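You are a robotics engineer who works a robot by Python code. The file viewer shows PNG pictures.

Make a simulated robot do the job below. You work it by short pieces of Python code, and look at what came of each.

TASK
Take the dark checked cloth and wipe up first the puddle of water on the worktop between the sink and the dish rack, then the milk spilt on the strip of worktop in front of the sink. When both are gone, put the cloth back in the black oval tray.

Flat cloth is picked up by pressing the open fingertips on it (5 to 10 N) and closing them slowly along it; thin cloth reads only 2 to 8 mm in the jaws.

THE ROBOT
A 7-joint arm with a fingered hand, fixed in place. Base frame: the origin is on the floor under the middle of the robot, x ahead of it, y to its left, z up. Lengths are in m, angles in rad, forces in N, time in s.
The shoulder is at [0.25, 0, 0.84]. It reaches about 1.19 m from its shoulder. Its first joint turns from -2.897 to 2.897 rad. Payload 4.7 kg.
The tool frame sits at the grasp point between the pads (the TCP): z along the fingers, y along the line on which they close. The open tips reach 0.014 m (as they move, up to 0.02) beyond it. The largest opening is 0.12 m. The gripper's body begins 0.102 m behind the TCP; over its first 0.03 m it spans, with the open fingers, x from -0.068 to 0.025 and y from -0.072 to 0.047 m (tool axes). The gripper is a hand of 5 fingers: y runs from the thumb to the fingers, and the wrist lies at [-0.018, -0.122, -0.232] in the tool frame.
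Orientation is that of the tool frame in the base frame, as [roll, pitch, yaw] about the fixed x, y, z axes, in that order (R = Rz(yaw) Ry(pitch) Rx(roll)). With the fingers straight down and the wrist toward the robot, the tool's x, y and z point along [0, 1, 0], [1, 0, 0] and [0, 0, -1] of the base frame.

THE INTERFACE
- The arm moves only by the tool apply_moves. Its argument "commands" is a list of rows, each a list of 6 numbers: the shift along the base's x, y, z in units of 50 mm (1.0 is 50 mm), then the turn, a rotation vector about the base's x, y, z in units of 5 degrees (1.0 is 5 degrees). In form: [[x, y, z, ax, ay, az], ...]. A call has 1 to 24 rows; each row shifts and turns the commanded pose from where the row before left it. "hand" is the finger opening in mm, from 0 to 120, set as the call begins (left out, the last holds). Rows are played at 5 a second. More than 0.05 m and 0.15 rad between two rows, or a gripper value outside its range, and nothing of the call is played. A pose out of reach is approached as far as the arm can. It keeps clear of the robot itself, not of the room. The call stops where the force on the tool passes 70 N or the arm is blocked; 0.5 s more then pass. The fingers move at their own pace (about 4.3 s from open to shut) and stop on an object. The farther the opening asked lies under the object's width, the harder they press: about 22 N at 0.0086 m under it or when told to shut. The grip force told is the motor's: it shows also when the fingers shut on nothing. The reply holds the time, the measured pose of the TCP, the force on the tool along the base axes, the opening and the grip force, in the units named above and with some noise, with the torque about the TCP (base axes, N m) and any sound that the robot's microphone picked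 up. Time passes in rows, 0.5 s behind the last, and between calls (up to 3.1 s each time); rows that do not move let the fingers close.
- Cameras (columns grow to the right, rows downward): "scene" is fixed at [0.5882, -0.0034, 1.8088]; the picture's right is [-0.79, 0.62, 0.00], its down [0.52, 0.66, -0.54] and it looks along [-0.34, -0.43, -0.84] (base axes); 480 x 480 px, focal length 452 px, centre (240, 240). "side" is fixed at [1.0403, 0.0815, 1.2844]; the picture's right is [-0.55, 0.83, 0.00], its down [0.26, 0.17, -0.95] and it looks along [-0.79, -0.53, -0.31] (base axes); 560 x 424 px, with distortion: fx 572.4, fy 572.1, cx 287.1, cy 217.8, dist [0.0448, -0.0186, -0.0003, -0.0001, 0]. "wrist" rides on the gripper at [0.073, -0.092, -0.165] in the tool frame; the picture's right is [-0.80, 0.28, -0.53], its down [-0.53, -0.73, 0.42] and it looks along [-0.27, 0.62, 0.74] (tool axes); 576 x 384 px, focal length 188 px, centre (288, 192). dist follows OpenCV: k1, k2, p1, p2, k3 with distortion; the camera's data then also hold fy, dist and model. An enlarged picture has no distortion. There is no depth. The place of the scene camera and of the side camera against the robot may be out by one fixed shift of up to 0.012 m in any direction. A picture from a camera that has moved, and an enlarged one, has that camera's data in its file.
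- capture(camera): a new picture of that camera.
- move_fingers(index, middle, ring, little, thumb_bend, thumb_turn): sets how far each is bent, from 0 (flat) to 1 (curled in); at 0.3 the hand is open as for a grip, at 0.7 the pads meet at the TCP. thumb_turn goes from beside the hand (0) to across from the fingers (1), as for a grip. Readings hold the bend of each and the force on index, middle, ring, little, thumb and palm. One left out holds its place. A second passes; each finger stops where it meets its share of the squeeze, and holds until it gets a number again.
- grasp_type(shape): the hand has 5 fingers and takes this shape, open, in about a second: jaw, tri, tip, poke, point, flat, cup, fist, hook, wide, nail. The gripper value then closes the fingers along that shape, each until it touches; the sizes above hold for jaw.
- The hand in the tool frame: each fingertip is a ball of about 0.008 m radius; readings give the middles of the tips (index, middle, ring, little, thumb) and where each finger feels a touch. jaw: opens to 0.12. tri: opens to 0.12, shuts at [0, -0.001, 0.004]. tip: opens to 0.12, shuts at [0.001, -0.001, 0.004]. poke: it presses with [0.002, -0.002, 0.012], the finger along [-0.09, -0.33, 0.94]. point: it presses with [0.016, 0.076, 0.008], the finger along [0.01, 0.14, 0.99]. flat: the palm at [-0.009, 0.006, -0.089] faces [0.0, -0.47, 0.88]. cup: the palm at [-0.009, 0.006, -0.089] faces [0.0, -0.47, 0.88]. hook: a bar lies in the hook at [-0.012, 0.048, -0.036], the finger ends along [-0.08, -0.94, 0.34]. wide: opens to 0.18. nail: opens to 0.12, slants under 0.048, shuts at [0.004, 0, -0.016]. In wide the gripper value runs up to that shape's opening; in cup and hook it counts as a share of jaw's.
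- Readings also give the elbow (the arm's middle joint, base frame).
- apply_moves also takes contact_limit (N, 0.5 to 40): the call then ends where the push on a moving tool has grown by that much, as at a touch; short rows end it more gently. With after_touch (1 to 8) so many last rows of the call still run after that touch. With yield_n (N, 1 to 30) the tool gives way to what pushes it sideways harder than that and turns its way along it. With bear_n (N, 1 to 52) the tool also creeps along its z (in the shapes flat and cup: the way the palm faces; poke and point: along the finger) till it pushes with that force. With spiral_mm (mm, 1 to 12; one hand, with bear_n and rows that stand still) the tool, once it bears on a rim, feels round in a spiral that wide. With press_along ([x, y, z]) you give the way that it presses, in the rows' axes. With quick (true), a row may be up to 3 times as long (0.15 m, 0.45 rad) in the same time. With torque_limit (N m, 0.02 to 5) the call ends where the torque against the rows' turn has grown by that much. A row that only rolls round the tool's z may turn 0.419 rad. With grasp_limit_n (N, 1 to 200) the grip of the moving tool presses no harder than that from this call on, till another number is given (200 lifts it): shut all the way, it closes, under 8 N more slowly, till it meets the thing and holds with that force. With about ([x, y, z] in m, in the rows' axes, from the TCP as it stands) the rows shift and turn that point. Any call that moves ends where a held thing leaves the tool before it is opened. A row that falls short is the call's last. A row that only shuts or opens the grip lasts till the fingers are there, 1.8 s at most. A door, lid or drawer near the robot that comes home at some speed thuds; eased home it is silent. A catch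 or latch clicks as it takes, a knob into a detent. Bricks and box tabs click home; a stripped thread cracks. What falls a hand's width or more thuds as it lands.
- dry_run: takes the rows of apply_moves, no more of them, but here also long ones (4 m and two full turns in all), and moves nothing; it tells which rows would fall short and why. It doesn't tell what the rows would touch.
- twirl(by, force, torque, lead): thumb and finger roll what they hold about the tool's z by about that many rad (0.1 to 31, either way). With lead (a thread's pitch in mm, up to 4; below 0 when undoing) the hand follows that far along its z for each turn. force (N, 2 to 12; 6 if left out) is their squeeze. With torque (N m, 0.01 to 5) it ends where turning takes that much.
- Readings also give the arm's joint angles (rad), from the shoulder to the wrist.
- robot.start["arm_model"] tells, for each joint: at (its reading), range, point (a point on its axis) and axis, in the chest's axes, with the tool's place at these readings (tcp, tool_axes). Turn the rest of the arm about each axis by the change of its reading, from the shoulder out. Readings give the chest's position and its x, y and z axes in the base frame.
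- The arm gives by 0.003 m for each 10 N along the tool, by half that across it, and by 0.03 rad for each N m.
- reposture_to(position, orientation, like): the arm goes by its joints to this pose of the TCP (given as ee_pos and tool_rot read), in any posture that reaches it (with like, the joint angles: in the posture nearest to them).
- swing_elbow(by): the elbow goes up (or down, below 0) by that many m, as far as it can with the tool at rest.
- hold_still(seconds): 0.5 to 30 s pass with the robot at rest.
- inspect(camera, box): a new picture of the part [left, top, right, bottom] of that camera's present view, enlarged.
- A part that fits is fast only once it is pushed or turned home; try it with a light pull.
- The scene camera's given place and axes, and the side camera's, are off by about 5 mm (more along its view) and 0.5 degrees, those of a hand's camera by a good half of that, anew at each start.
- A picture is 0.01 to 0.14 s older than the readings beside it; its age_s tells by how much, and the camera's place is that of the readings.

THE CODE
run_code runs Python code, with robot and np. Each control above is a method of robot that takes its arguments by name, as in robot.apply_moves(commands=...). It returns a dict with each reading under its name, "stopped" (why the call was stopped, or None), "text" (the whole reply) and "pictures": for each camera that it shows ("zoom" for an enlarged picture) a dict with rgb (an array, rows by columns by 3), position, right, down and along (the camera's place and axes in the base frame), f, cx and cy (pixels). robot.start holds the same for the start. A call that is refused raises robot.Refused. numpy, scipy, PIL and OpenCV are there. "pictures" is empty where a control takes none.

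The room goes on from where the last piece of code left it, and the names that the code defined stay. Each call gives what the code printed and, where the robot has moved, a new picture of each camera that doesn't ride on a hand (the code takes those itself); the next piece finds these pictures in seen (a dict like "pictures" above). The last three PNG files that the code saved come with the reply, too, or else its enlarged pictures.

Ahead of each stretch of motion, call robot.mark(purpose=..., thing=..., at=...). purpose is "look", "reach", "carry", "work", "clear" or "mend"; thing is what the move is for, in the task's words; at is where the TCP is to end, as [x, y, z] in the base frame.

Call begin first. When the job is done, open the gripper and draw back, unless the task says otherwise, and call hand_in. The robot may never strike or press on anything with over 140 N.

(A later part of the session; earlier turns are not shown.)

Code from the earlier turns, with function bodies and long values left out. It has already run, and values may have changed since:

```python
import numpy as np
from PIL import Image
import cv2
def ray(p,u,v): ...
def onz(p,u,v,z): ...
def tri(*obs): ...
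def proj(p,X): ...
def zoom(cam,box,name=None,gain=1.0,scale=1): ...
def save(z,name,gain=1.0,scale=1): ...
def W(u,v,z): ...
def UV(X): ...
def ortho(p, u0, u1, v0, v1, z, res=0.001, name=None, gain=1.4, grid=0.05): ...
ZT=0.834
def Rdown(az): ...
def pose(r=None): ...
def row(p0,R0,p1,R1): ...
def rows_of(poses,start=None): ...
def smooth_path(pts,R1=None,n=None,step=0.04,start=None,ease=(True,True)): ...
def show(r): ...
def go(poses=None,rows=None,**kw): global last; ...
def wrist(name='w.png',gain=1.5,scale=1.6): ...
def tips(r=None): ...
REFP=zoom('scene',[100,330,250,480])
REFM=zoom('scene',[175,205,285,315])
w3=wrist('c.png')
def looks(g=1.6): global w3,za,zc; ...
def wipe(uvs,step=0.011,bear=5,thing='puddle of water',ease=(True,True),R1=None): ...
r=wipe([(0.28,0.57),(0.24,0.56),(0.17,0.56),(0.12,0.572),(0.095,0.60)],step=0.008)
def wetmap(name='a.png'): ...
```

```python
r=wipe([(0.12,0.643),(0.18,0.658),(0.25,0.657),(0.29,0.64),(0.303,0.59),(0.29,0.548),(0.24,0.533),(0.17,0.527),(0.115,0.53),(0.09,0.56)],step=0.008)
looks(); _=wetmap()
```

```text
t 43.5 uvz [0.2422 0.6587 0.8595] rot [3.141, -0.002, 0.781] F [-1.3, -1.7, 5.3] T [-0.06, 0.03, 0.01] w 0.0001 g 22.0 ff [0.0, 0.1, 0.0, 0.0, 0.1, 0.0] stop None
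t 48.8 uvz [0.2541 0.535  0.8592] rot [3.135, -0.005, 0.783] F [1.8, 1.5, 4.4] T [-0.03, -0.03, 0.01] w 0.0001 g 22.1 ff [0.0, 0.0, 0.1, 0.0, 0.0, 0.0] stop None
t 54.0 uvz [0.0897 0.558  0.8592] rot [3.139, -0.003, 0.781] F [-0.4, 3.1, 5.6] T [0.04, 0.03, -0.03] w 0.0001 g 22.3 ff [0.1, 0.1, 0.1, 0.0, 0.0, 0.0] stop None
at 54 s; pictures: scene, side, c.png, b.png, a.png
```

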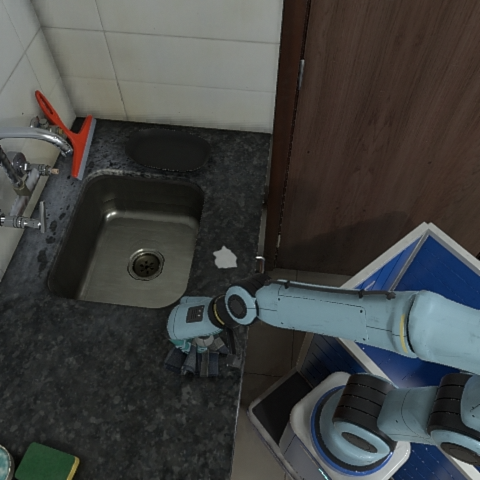

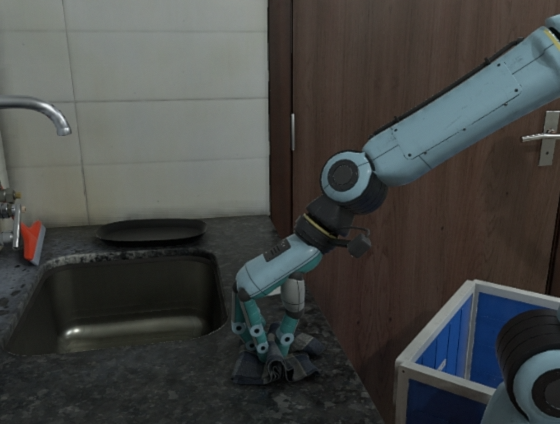

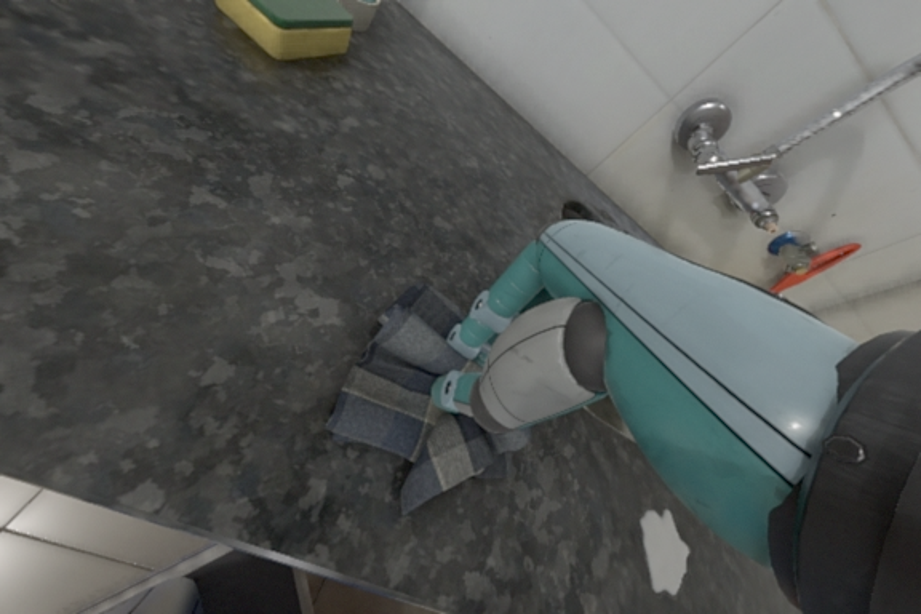

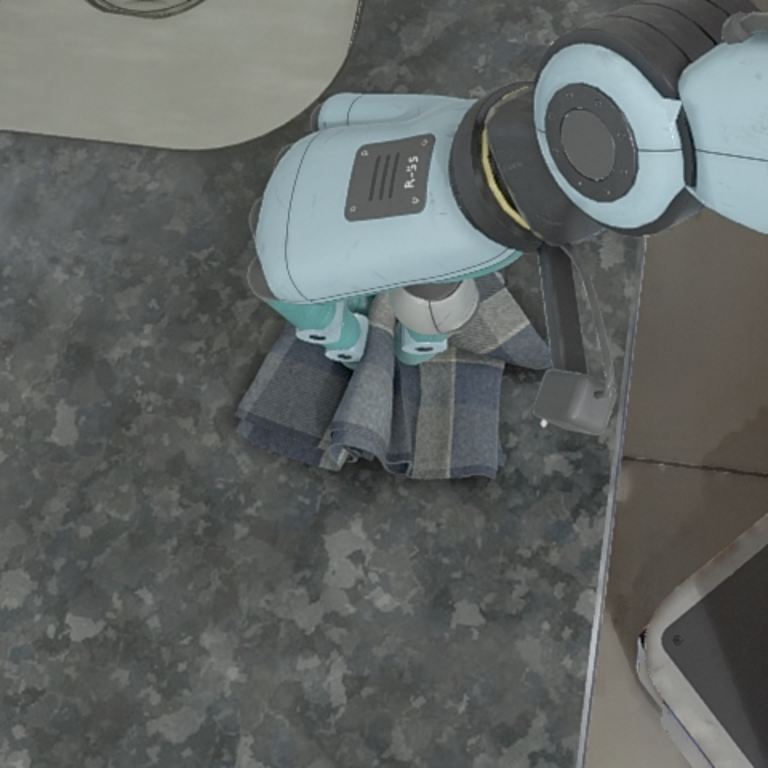

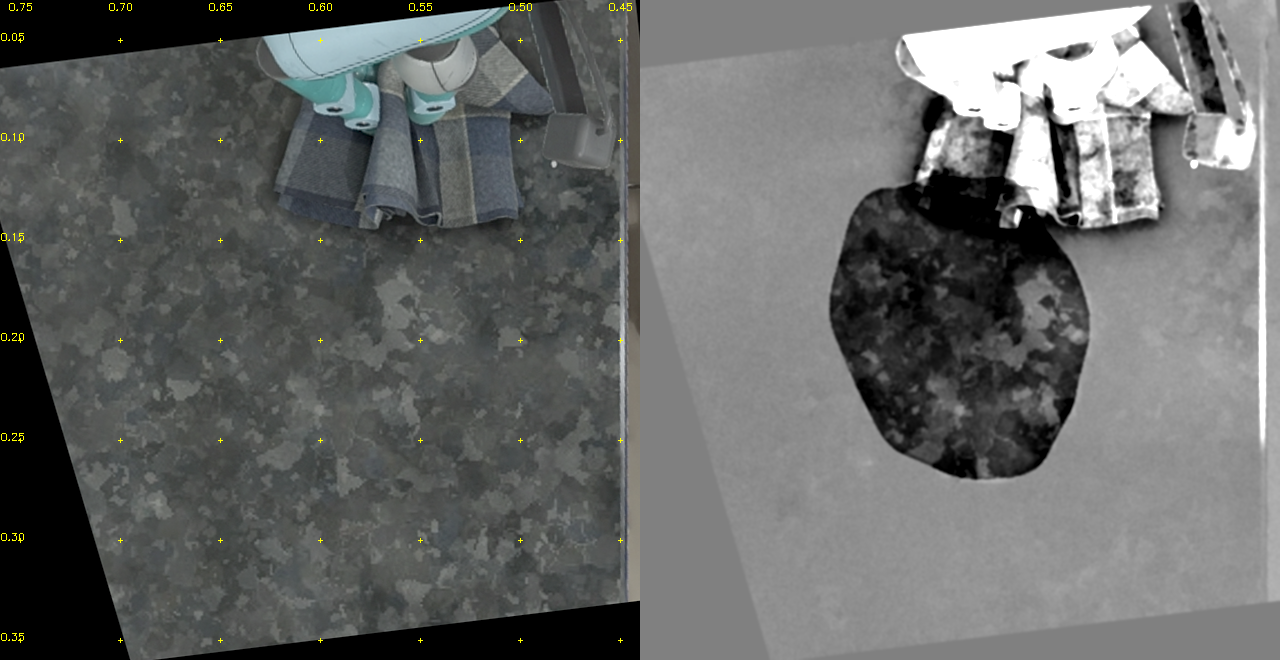

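```python
def resid(name='a.png'):
    zs=[zoom('scene',[100,330,250,480]) for _ in range(3)]
    A=np.mean([z['rgb'].astype(float).mean(2) for z in zs],0); Bq=(REFP['rgb'].astype(float).mean(2))
    A=cv2.GaussianBlur(A,(0,0),1); Bq=cv2.GaussianBlur(Bq,(0,0),1)
    yy,xx=np.mgrid[:480,:480]
    ins=((xx-215)/75)**2+((yy-215)/100)**2<1; out=(((xx-215)/115)**2+((yy-220)/145)**2>1)&(yy>170)&(xx<400)
    ims=[]
    for m in (ins,out):
        F=np.stack([Bq,np.ones_like(Bq),xx,yy,xx*yy,xx*xx,yy*yy],-1).astype(float)
        c=np.linalg.lstsq(F[m],A[m],rcond=None)[0]; ims.append(np.clip(128+7*(A-F@c),0,255).astype(np.uint8))
    Image.fromarray(np.concatenate(ims,1)).resize((1440,720)).save(name)
resid()
_=zoom('side',[170,304,330,424],'b.png',1.6,1.5)
```

```text
at 54 s; pictures: a.png, b.png
```

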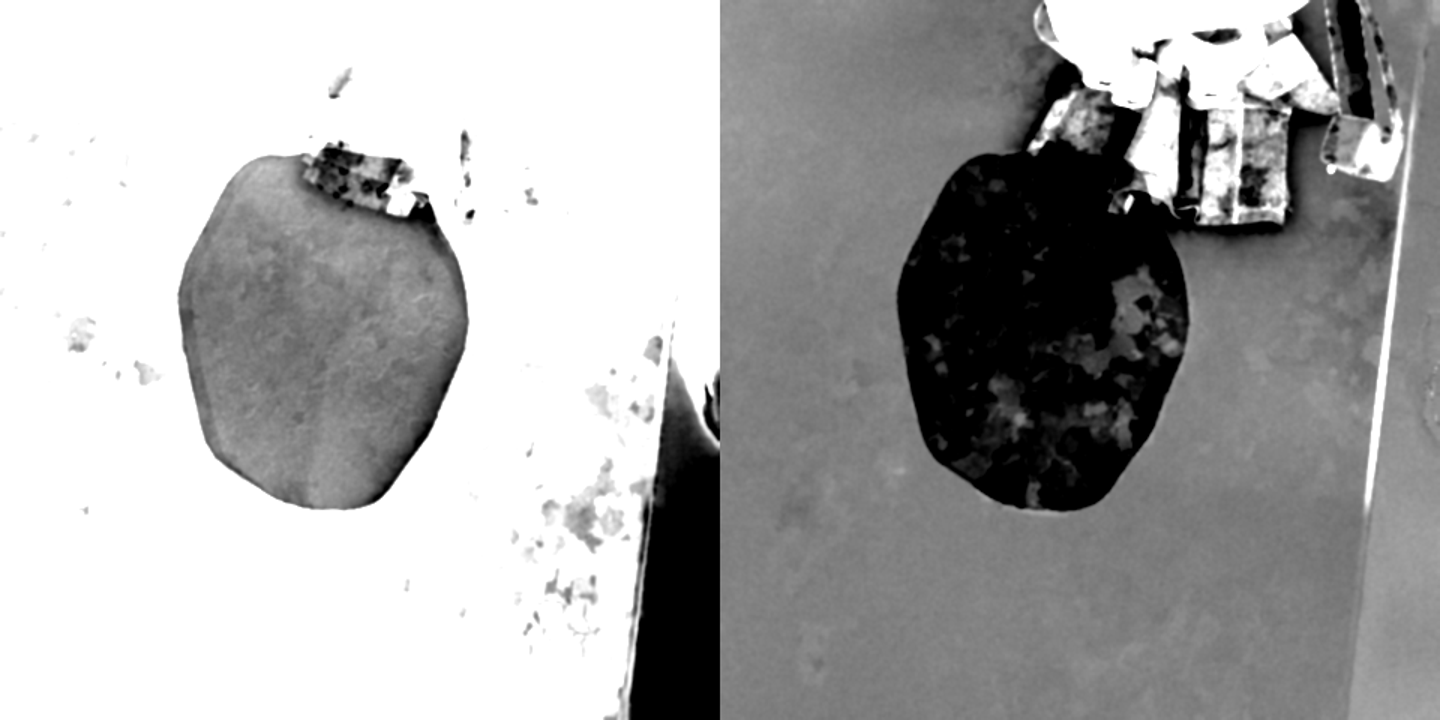

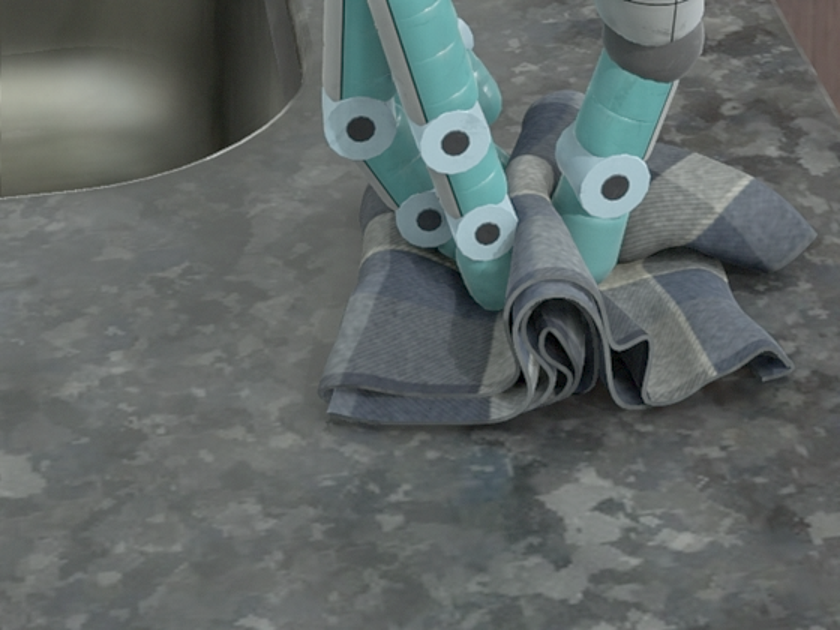

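```python
r=wipe([(0.04,0.548),(-0.03,0.535)],step=0.014,bear=4,thing='milk spilt in front of the sink')
looks(); _=wetmap()
```

```text
t 56.8 uvz [-0.0296  0.537   0.8602] rot [3.137, -0.004, 0.779] F [1.2, 1.1, 4.7] T [0.04, -0.09, 0.01] w 0.0001 g 21.5 ff [0.1, 0.1, 0.1, 0.0, 0.0, 0.1] stop None
at 57 s; pictures: scene, side, c.png, b.png, a.png
```

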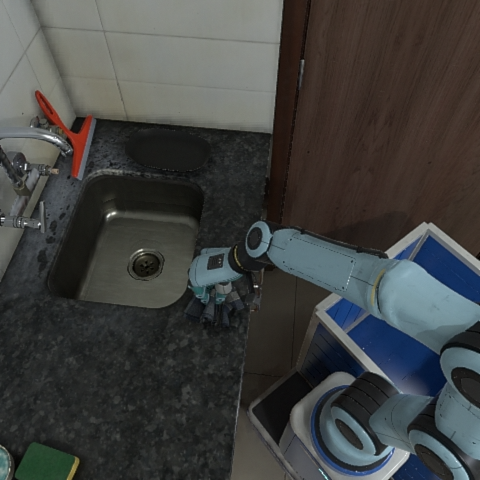

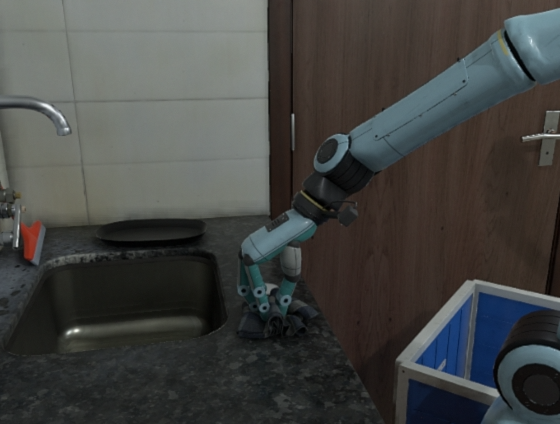

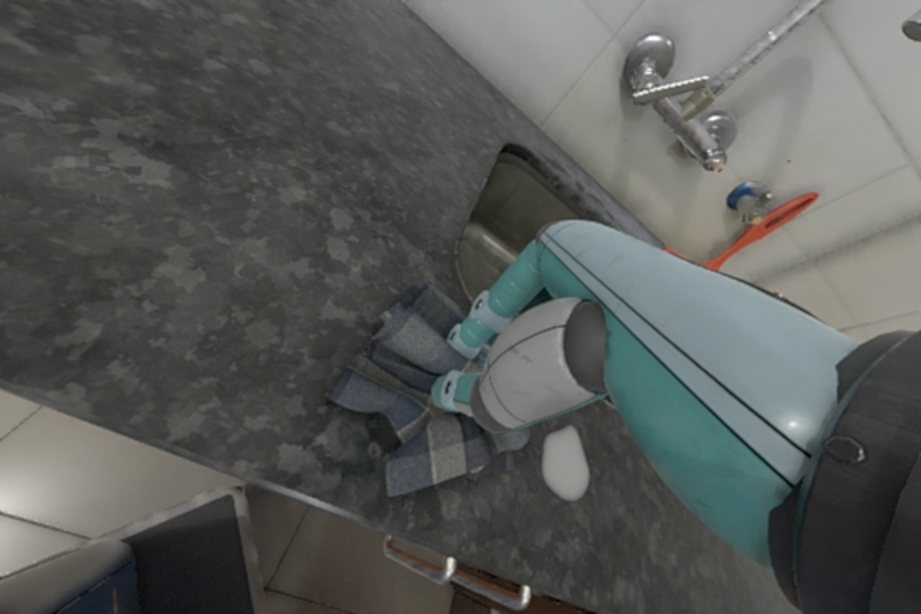

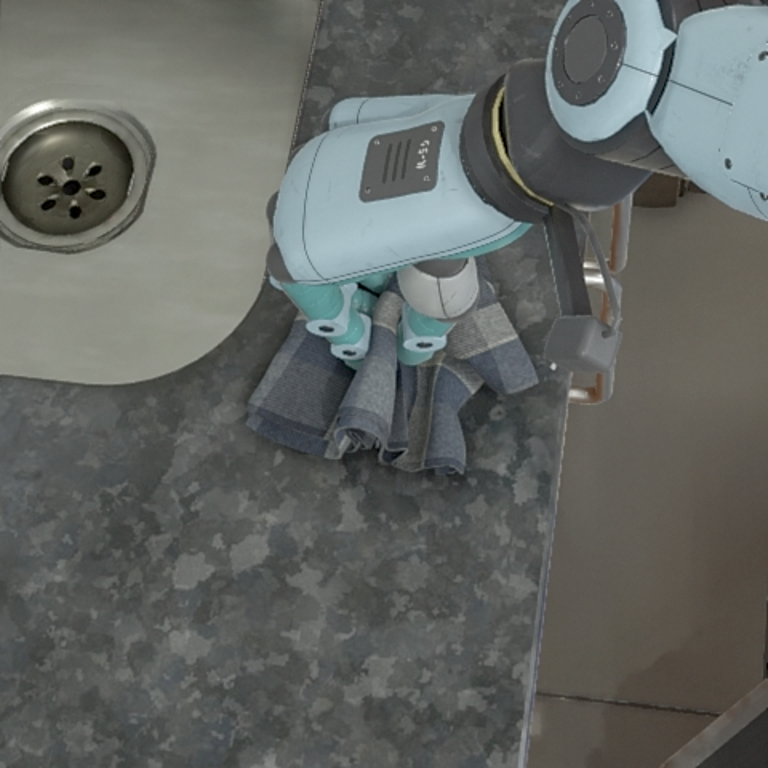

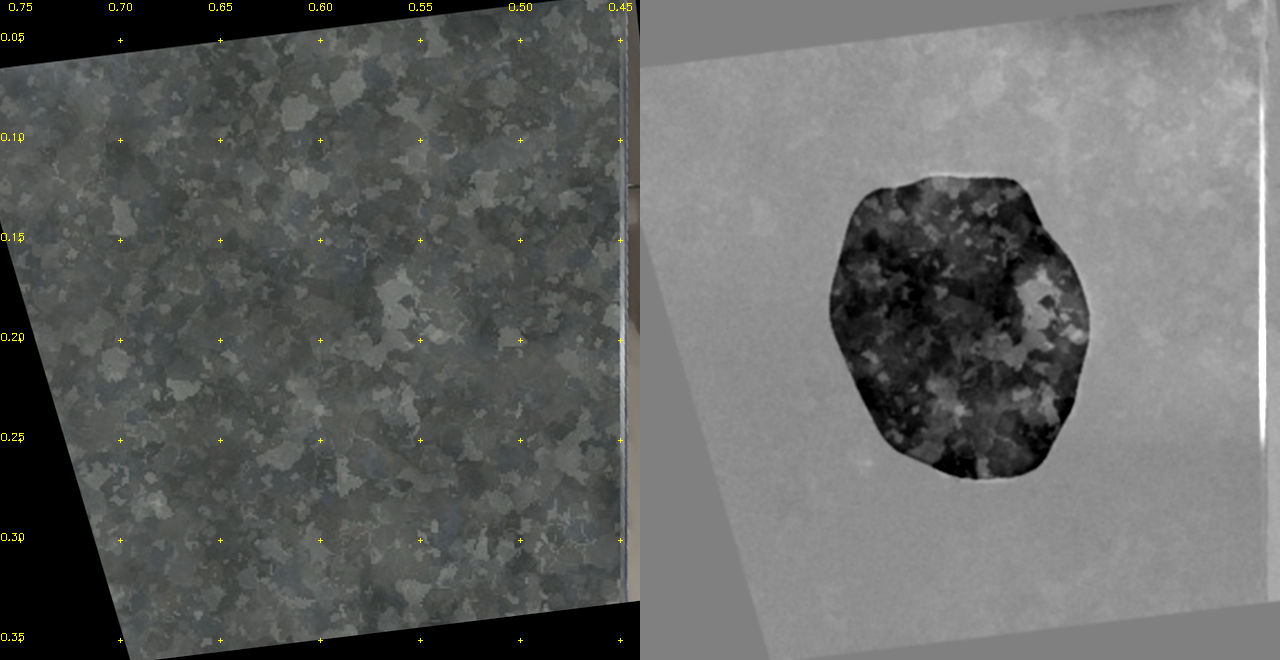

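```python
print([UV(onz(w3,x/1.6,y/1.6,0.838)) for x,y in [(572,425),(545,440),(545,475),(572,502),(590,478)]])
MILK='milk spilt in front of the sink'
r=wipe([(-0.09,0.527),(-0.16,0.522),(-0.245,0.522)],step=0.006,bear=5,thing=MILK)
looks()
ortho(w3,-0.35,0.05,0.40,0.68,0.838,0.0005,'a.png')
```

```text
[array([-0.1569,  0.5606,  0.838 ]), array([-0.128,  0.536,  0.838]), array([-0.1313,  0.5113,  0.838 ]), array([-0.1602,  0.5026,  0.838 ]), array([-0.1797,  0.526 ,  0.838 ])]
t 61.3 uvz [-0.1366  0.5234  0.8595] rot [3.137, -0.004, 0.779] F [1.8, 2.6, 4.9] T [0.01, -0.03, 0.01] w 0.0001 g 22.3 ff [0.0, 0.0, 0.0, 0.0, 0.0, 0.0] stop None
t 65.7 uvz [-0.2449  0.5225  0.8588] rot [3.137, -0.004, 0.779] F [1.4, 2.8, 6.0] T [0.01, 0.02, 0.0] w 0.0001 g 21.7 ff [0.1, 0.0, 0.1, 0.1, 0.0, 0.1] stop None
at 66 s; pictures: scene, side, c.png, b.png, a.png
```

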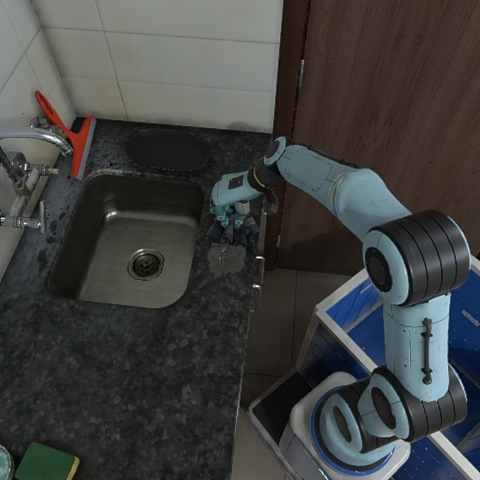

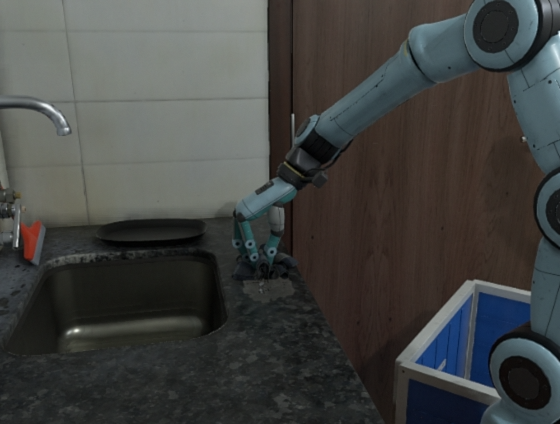

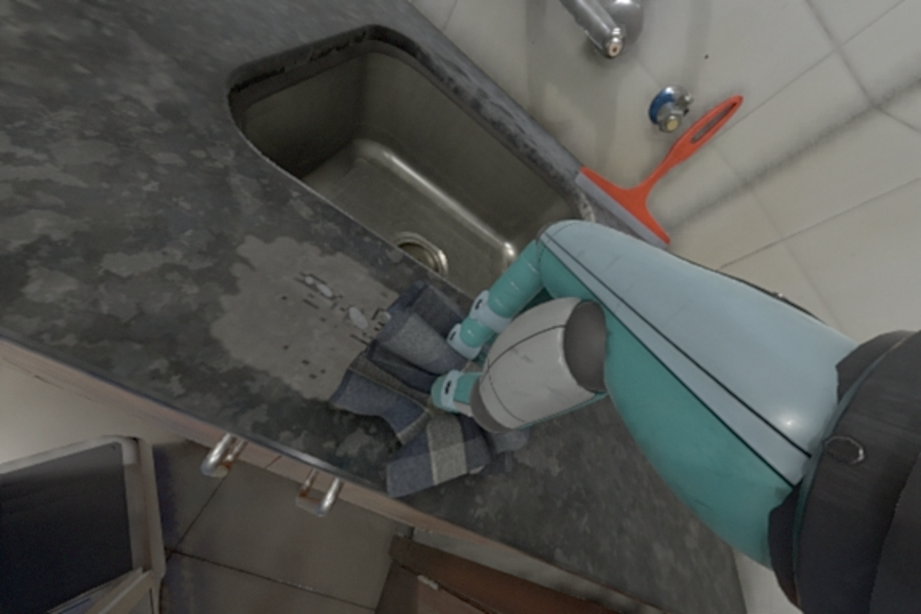

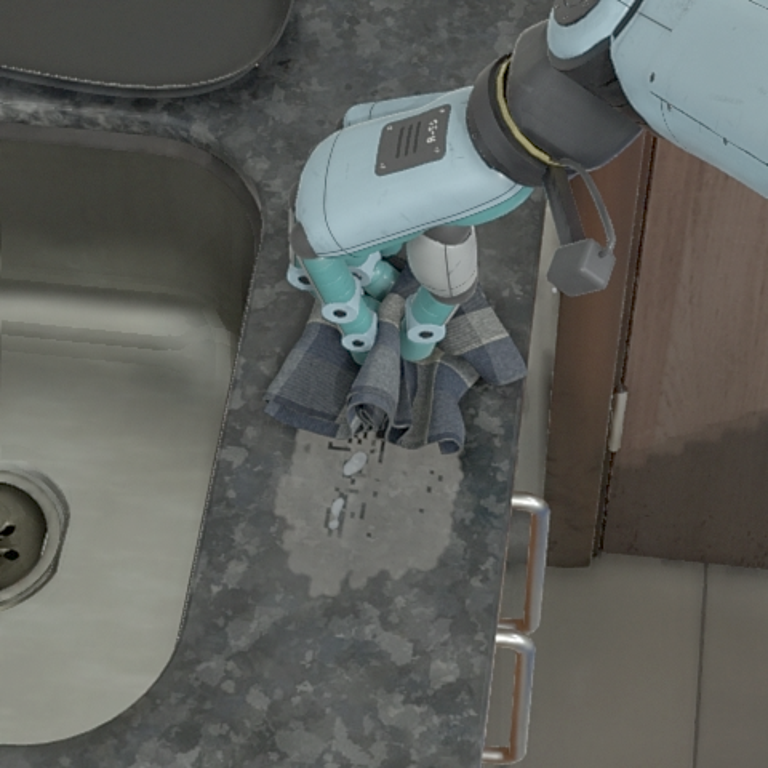

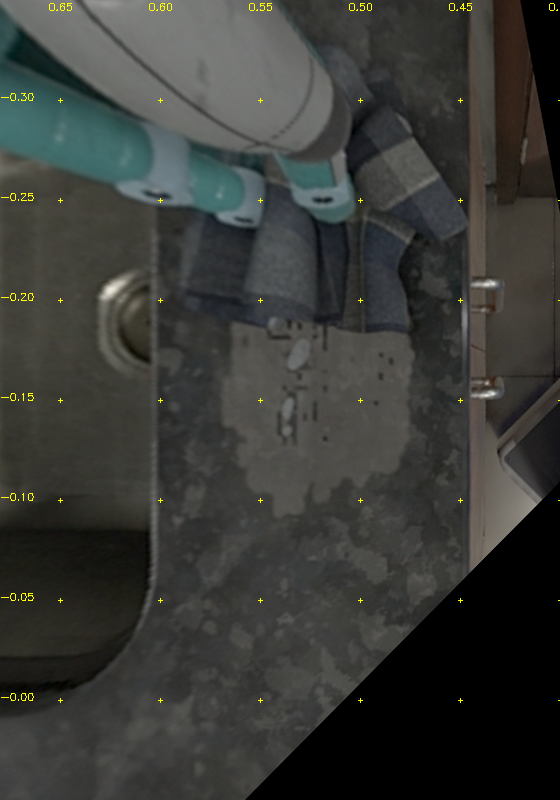

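```python
r=wipe([(-0.215,0.542),(-0.16,0.545),(-0.11,0.543),(-0.088,0.525),(-0.11,0.506),(-0.17,0.503),(-0.23,0.505),(-0.28,0.515)],step=0.009,bear=7,thing=MILK)
def milkmap(name='a.png'):
    z=zoom('scene',[175,205,285,315])
    args=(-0.34,0.02,0.42,0.64,ZT,0.0005)
    a=ortho(z,*args); 
    A=ortho(z,*args,gain=1,grid=0).astype(float).mean(2); Bq=ortho(REFM,*args,gain=1,grid=0).astype(float).mean(2)
    d=cv2.GaussianBlur(A-Bq,(0,0),1.2); d=np.clip(128+5*d,0,255).astype(np.uint8)
    b=ortho(w3,-0.34,0.02,0.42,0.64,0.838,0.0005,gain=1.7)
    Image.fromarray(np.concatenate([a,np.dstack([d]*3),b],1)).save(name); return z
looks(); _=milkmap()
```

```text
t 71.3 uvz [-0.0993  0.5117  0.8594] rot [3.133, -0.001, 0.782] F [3.3, 0.0, 7.4] T [-0.04, -0.06, 0.01] w 0.0001 g 22.0 ff [0.1, 0.0, 0.0, 0.1, 0.0, 0.1] stop None
t 76.3 uvz [-0.2804  0.5147  0.8592] rot [3.135, -0.003, 0.782] F [1.1, 3.0, 8.1] T [0.05, -0.05, 0.0] w 0.0001 g 22.5 ff [0.0, 0.0, 0.1, 0.1, 0.0, 0.0] stop None
at 76 s; pictures: scene, side, c.png, b.png, a.png
```

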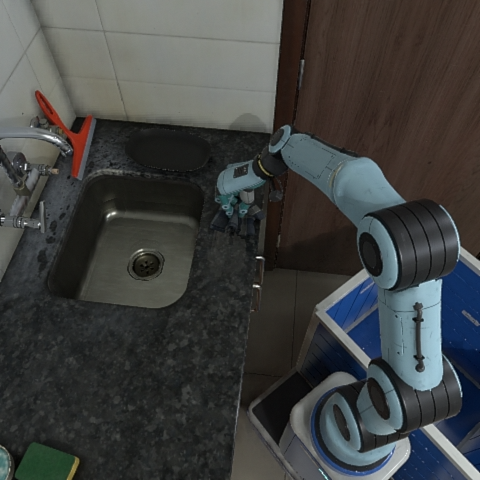

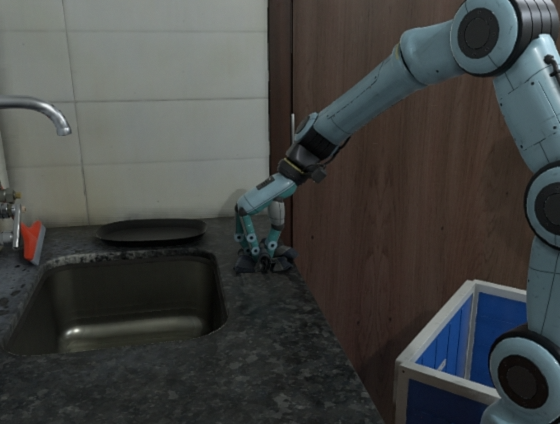

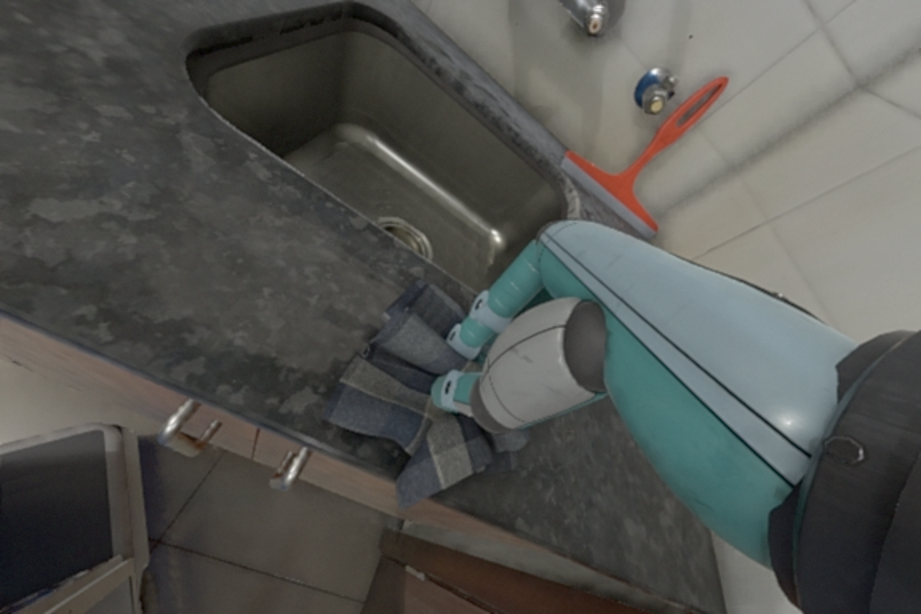

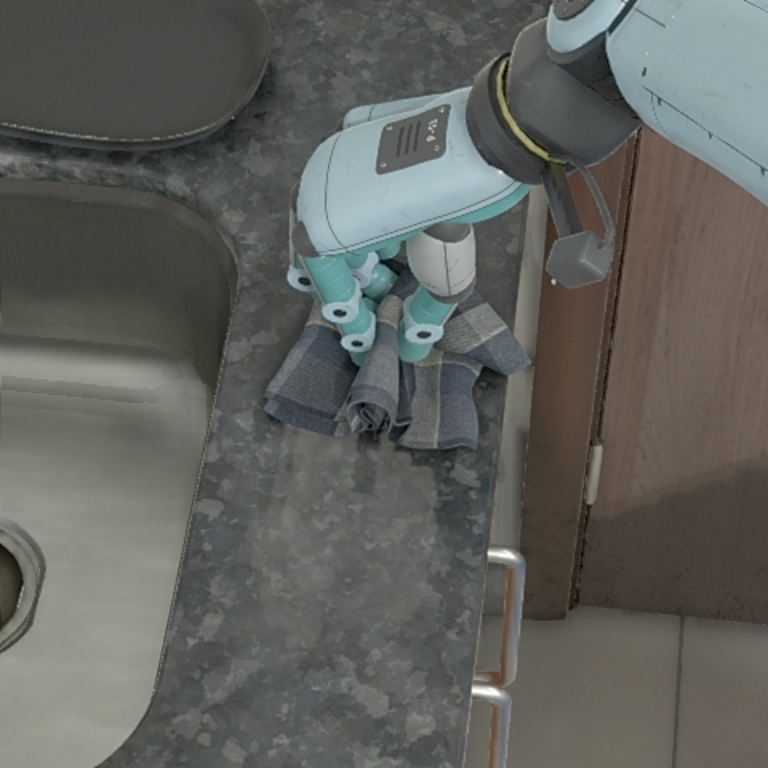

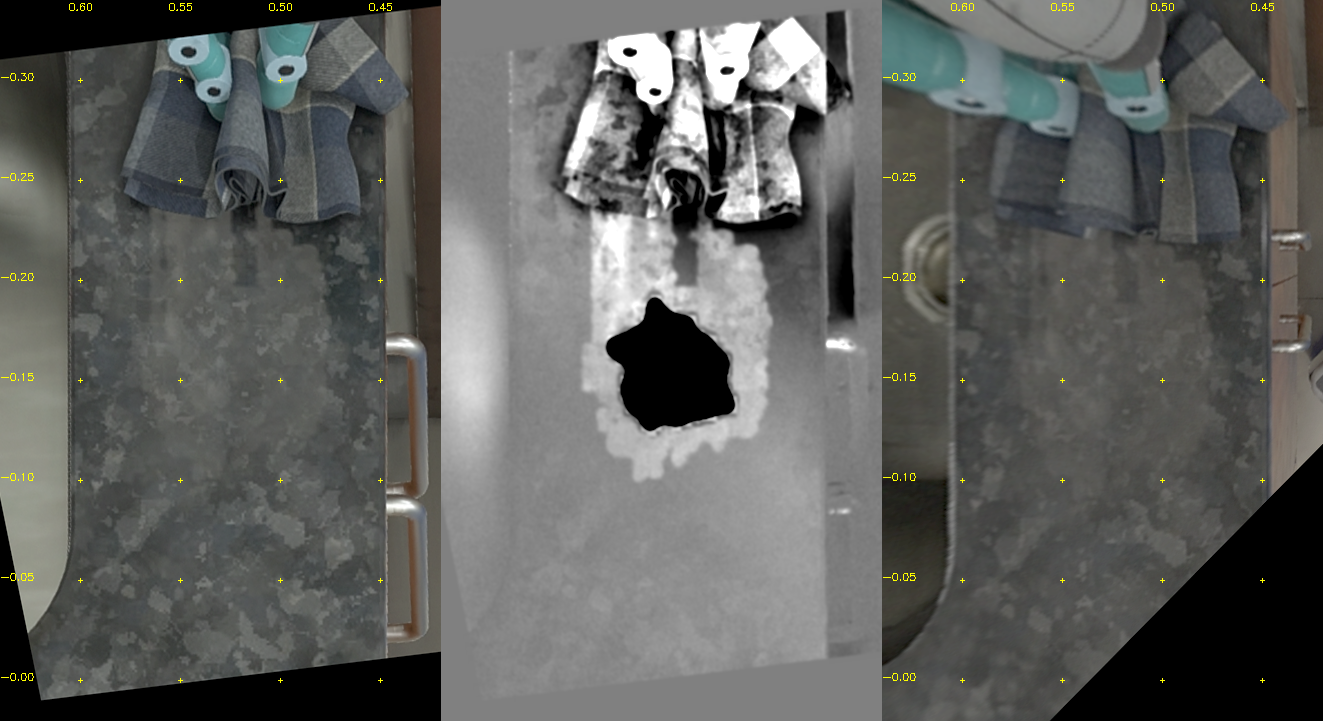

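```python
r=wipe([(-0.255,0.538),(-0.19,0.543),(-0.12,0.541),(-0.095,0.526),(-0.12,0.511),(-0.19,0.51),(-0.26,0.515),(-0.33,0.528)],step=0.012,bear=7,thing=MILK)
looks(); _=milkmap()
```

```text
t 80.9 uvz [-0.1109  0.5153  0.8589] rot [3.132, -0.002, 0.782] F [2.3, 0.1, 8.0] T [-0.05, -0.04, 0.01] w 0.0001 g 22.4 ff [0.1, 0.1, 0.0, 0.0, 0.0, 0.1] stop None
t 85.3 uvz [-0.3294  0.5283  0.8591] rot [3.136, -0.003, 0.782] F [1.4, 3.3, 5.9] T [0.01, -0.01, -0.02] w 0.0001 g 21.8 ff [0.0, 0.1, 0.0, 0.0, 0.0, 0.0] stop None
at 85 s; pictures: scene, side, c.png, b.png, a.png
```

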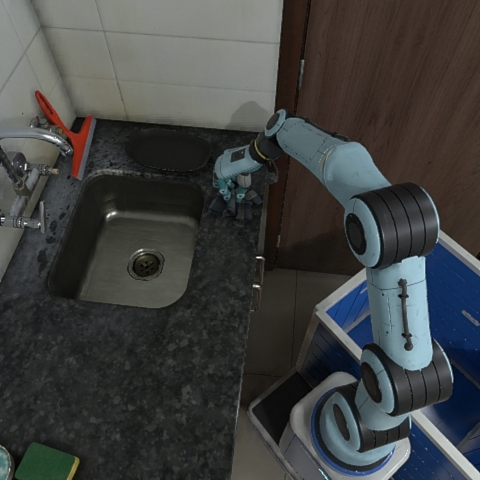

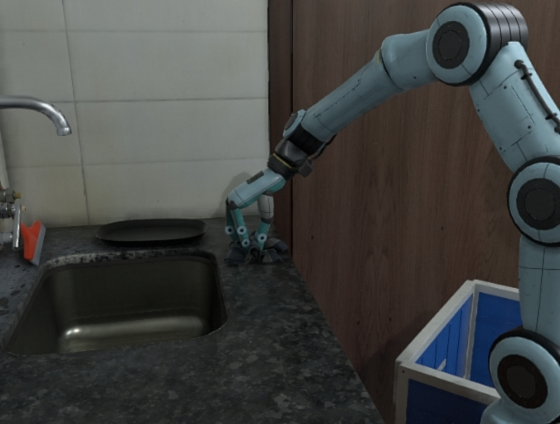

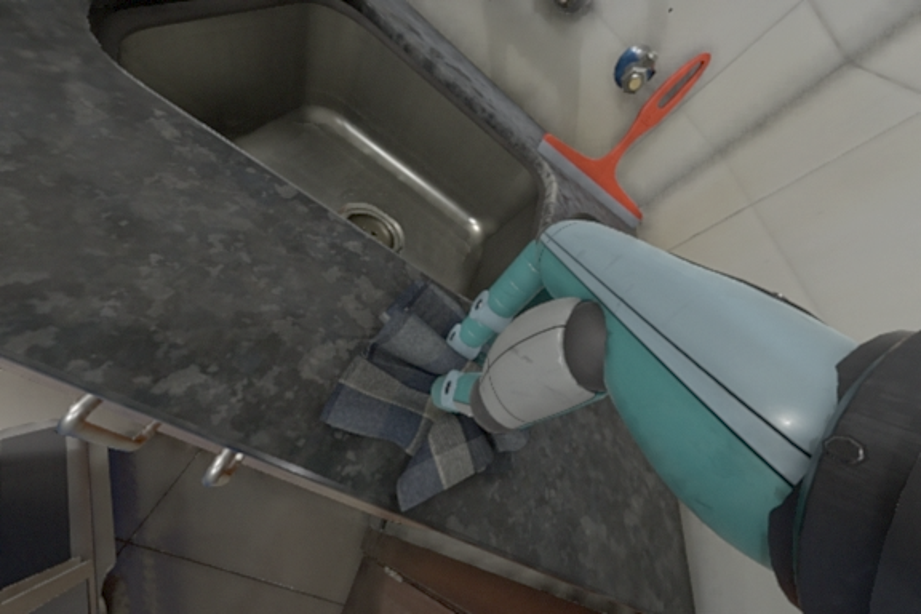

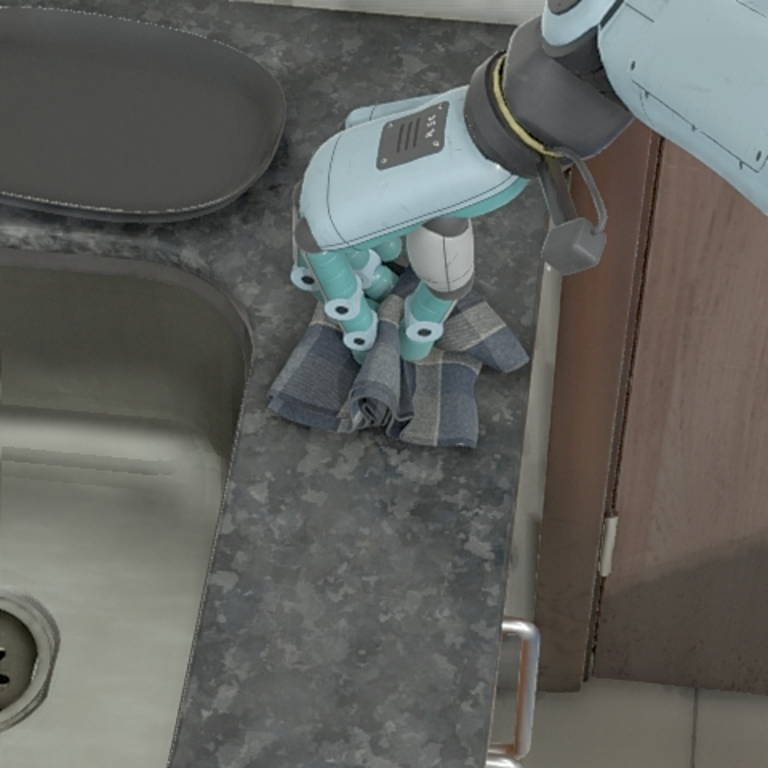

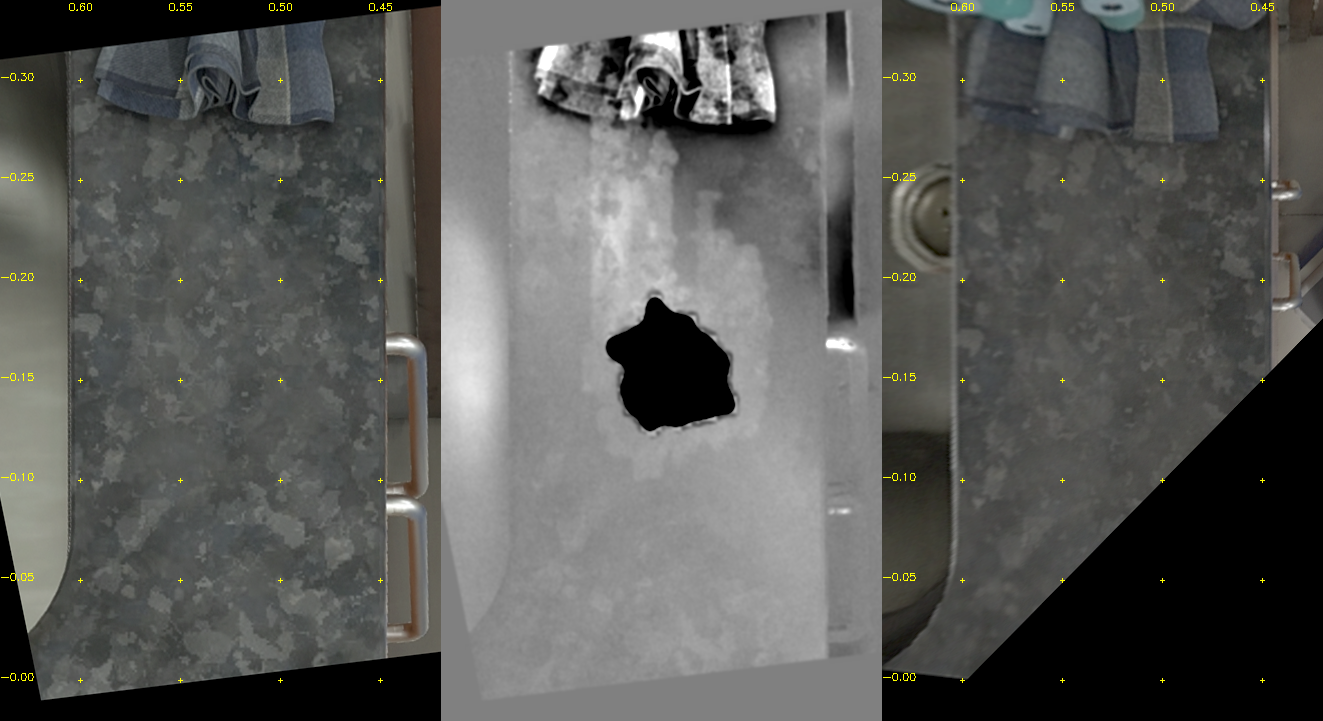

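```python
M2=zoom('scene',[175,205,285,315])
r=wipe([(-0.28,0.541),(-0.2,0.54),(-0.125,0.535),(-0.10,0.522),(-0.125,0.51),(-0.19,0.516),(-0.26,0.526),(-0.33,0.528)],step=0.012,bear=7,thing=MILK)
looks(); M3=milkmap()
```

```text
t 90.2 uvz [-0.1053  0.5185  0.8583] rot [3.133, 0.001, 0.779] F [0.7, -3.4, 7.4] T [-0.13, -0.03, 0.01] w 0.0001 g 21.8 ff [0.0, 0.1, 0.0, 0.0, 0.1, 0.1] stop None
t 95.1 uvz [-0.3309  0.5281  0.8593] rot [3.136, -0.004, 0.783] F [2.9, 1.3, 7.3] T [-0.02, -0.06, -0.01] w 0.0001 g 21.5 ff [0.0, 0.1, 0.0, 0.1, 0.0, 0.0] stop None
at 95 s; pictures: scene, side, c.png, b.png, a.png
```

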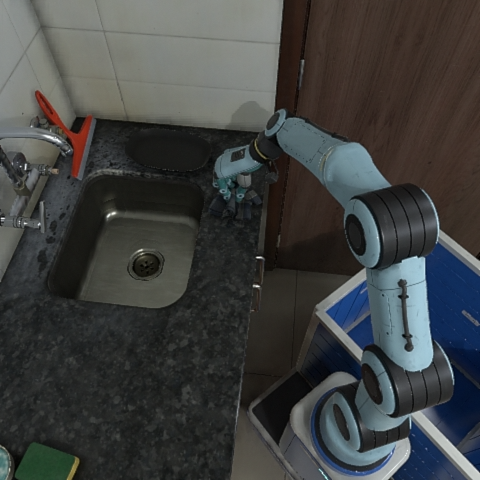

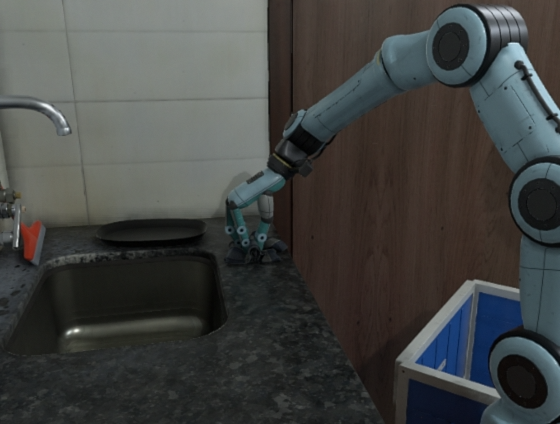

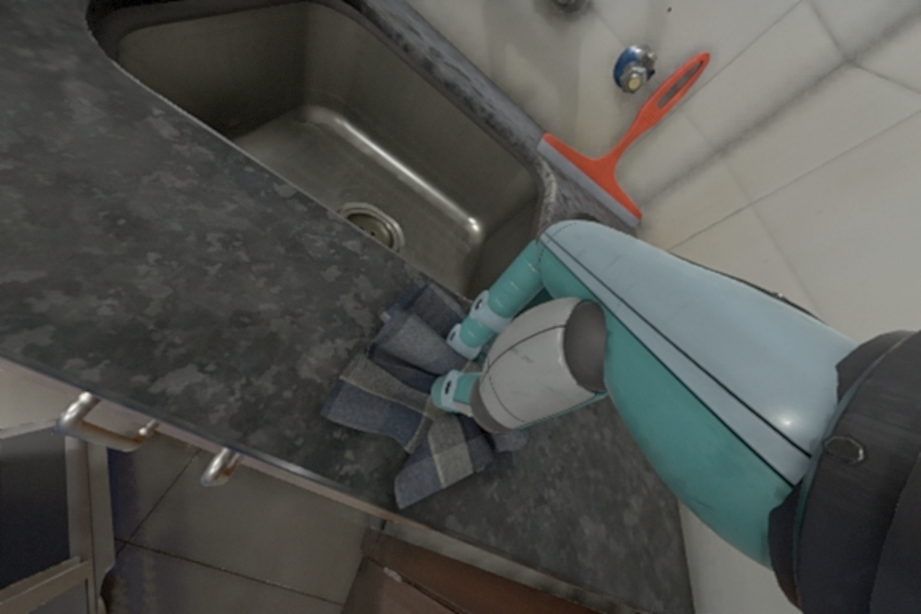

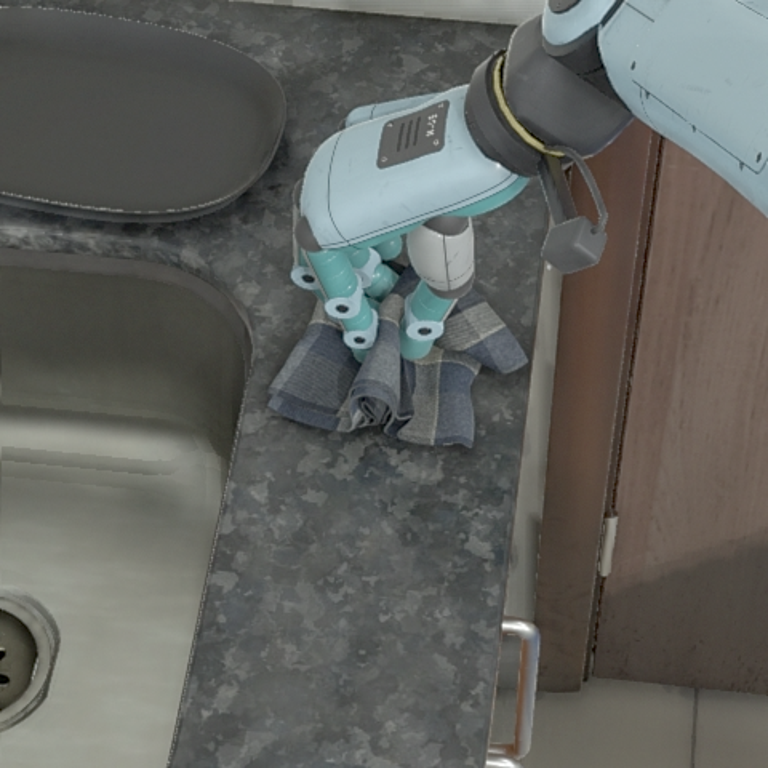

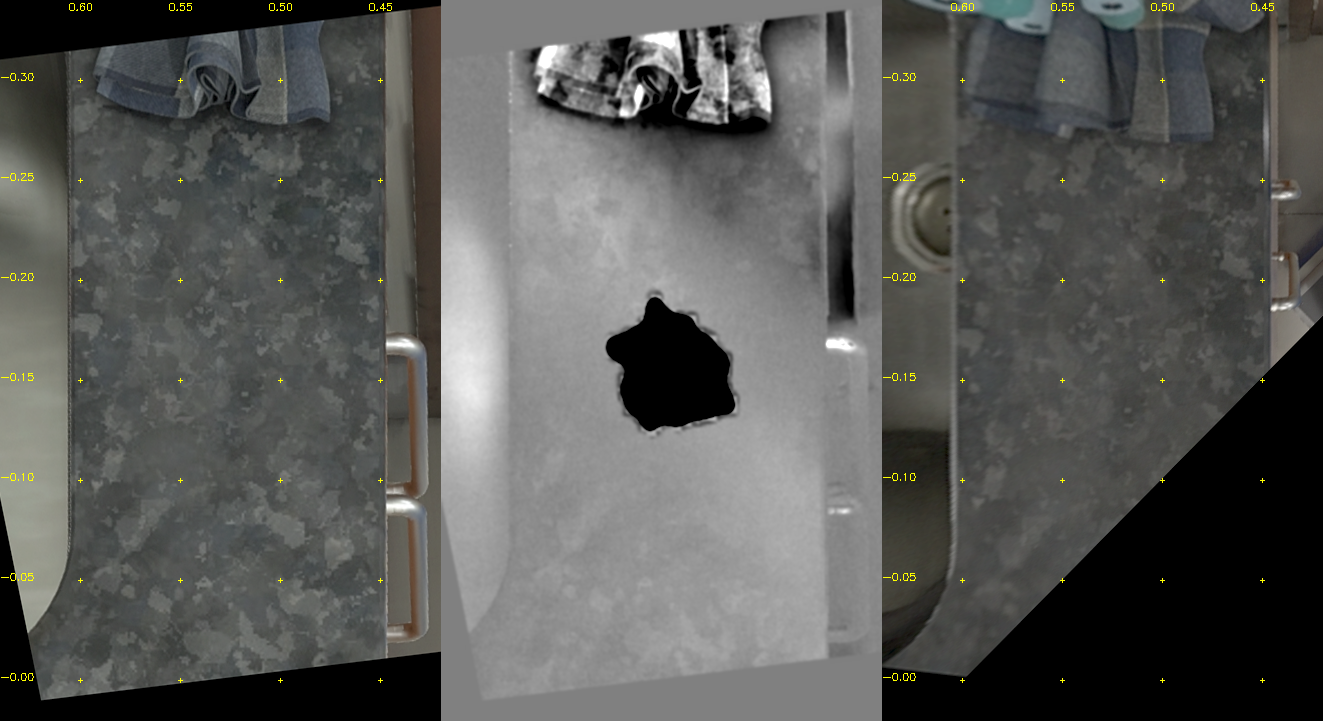

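```python
def fine(ref,box,name=None,g=16):
    A=np.mean([zoom('scene',box)['rgb'].astype(float).mean(2) for _ in range(4)],0); Bq=ref['rgb'].astype(float).mean(2)
    A=cv2.GaussianBlur(A,(0,0),1.2); Bq=cv2.GaussianBlur(Bq,(0,0),1.2)
    d=np.log(A+3)-np.log(Bq+3); m=(np.abs(d-np.median(d))<0.25).astype(float)
    lo=cv2.GaussianBlur(d*m,(0,0),30)/(cv2.GaussianBlur(m,(0,0),30)+1e-6)
    return np.clip(128+g*55*(d-lo),0,255).astype(np.uint8)
bx=[175,205,285,315]
Image.fromarray(np.concatenate([fine(REFM,bx),fine(M2,bx)],1)).resize((1440,720)).save('a.png')
_=zoom('side',[205,240,345,345],'b.png',1.7,1.5)
```

```text
at 95 s; pictures: a.png, b.png
```

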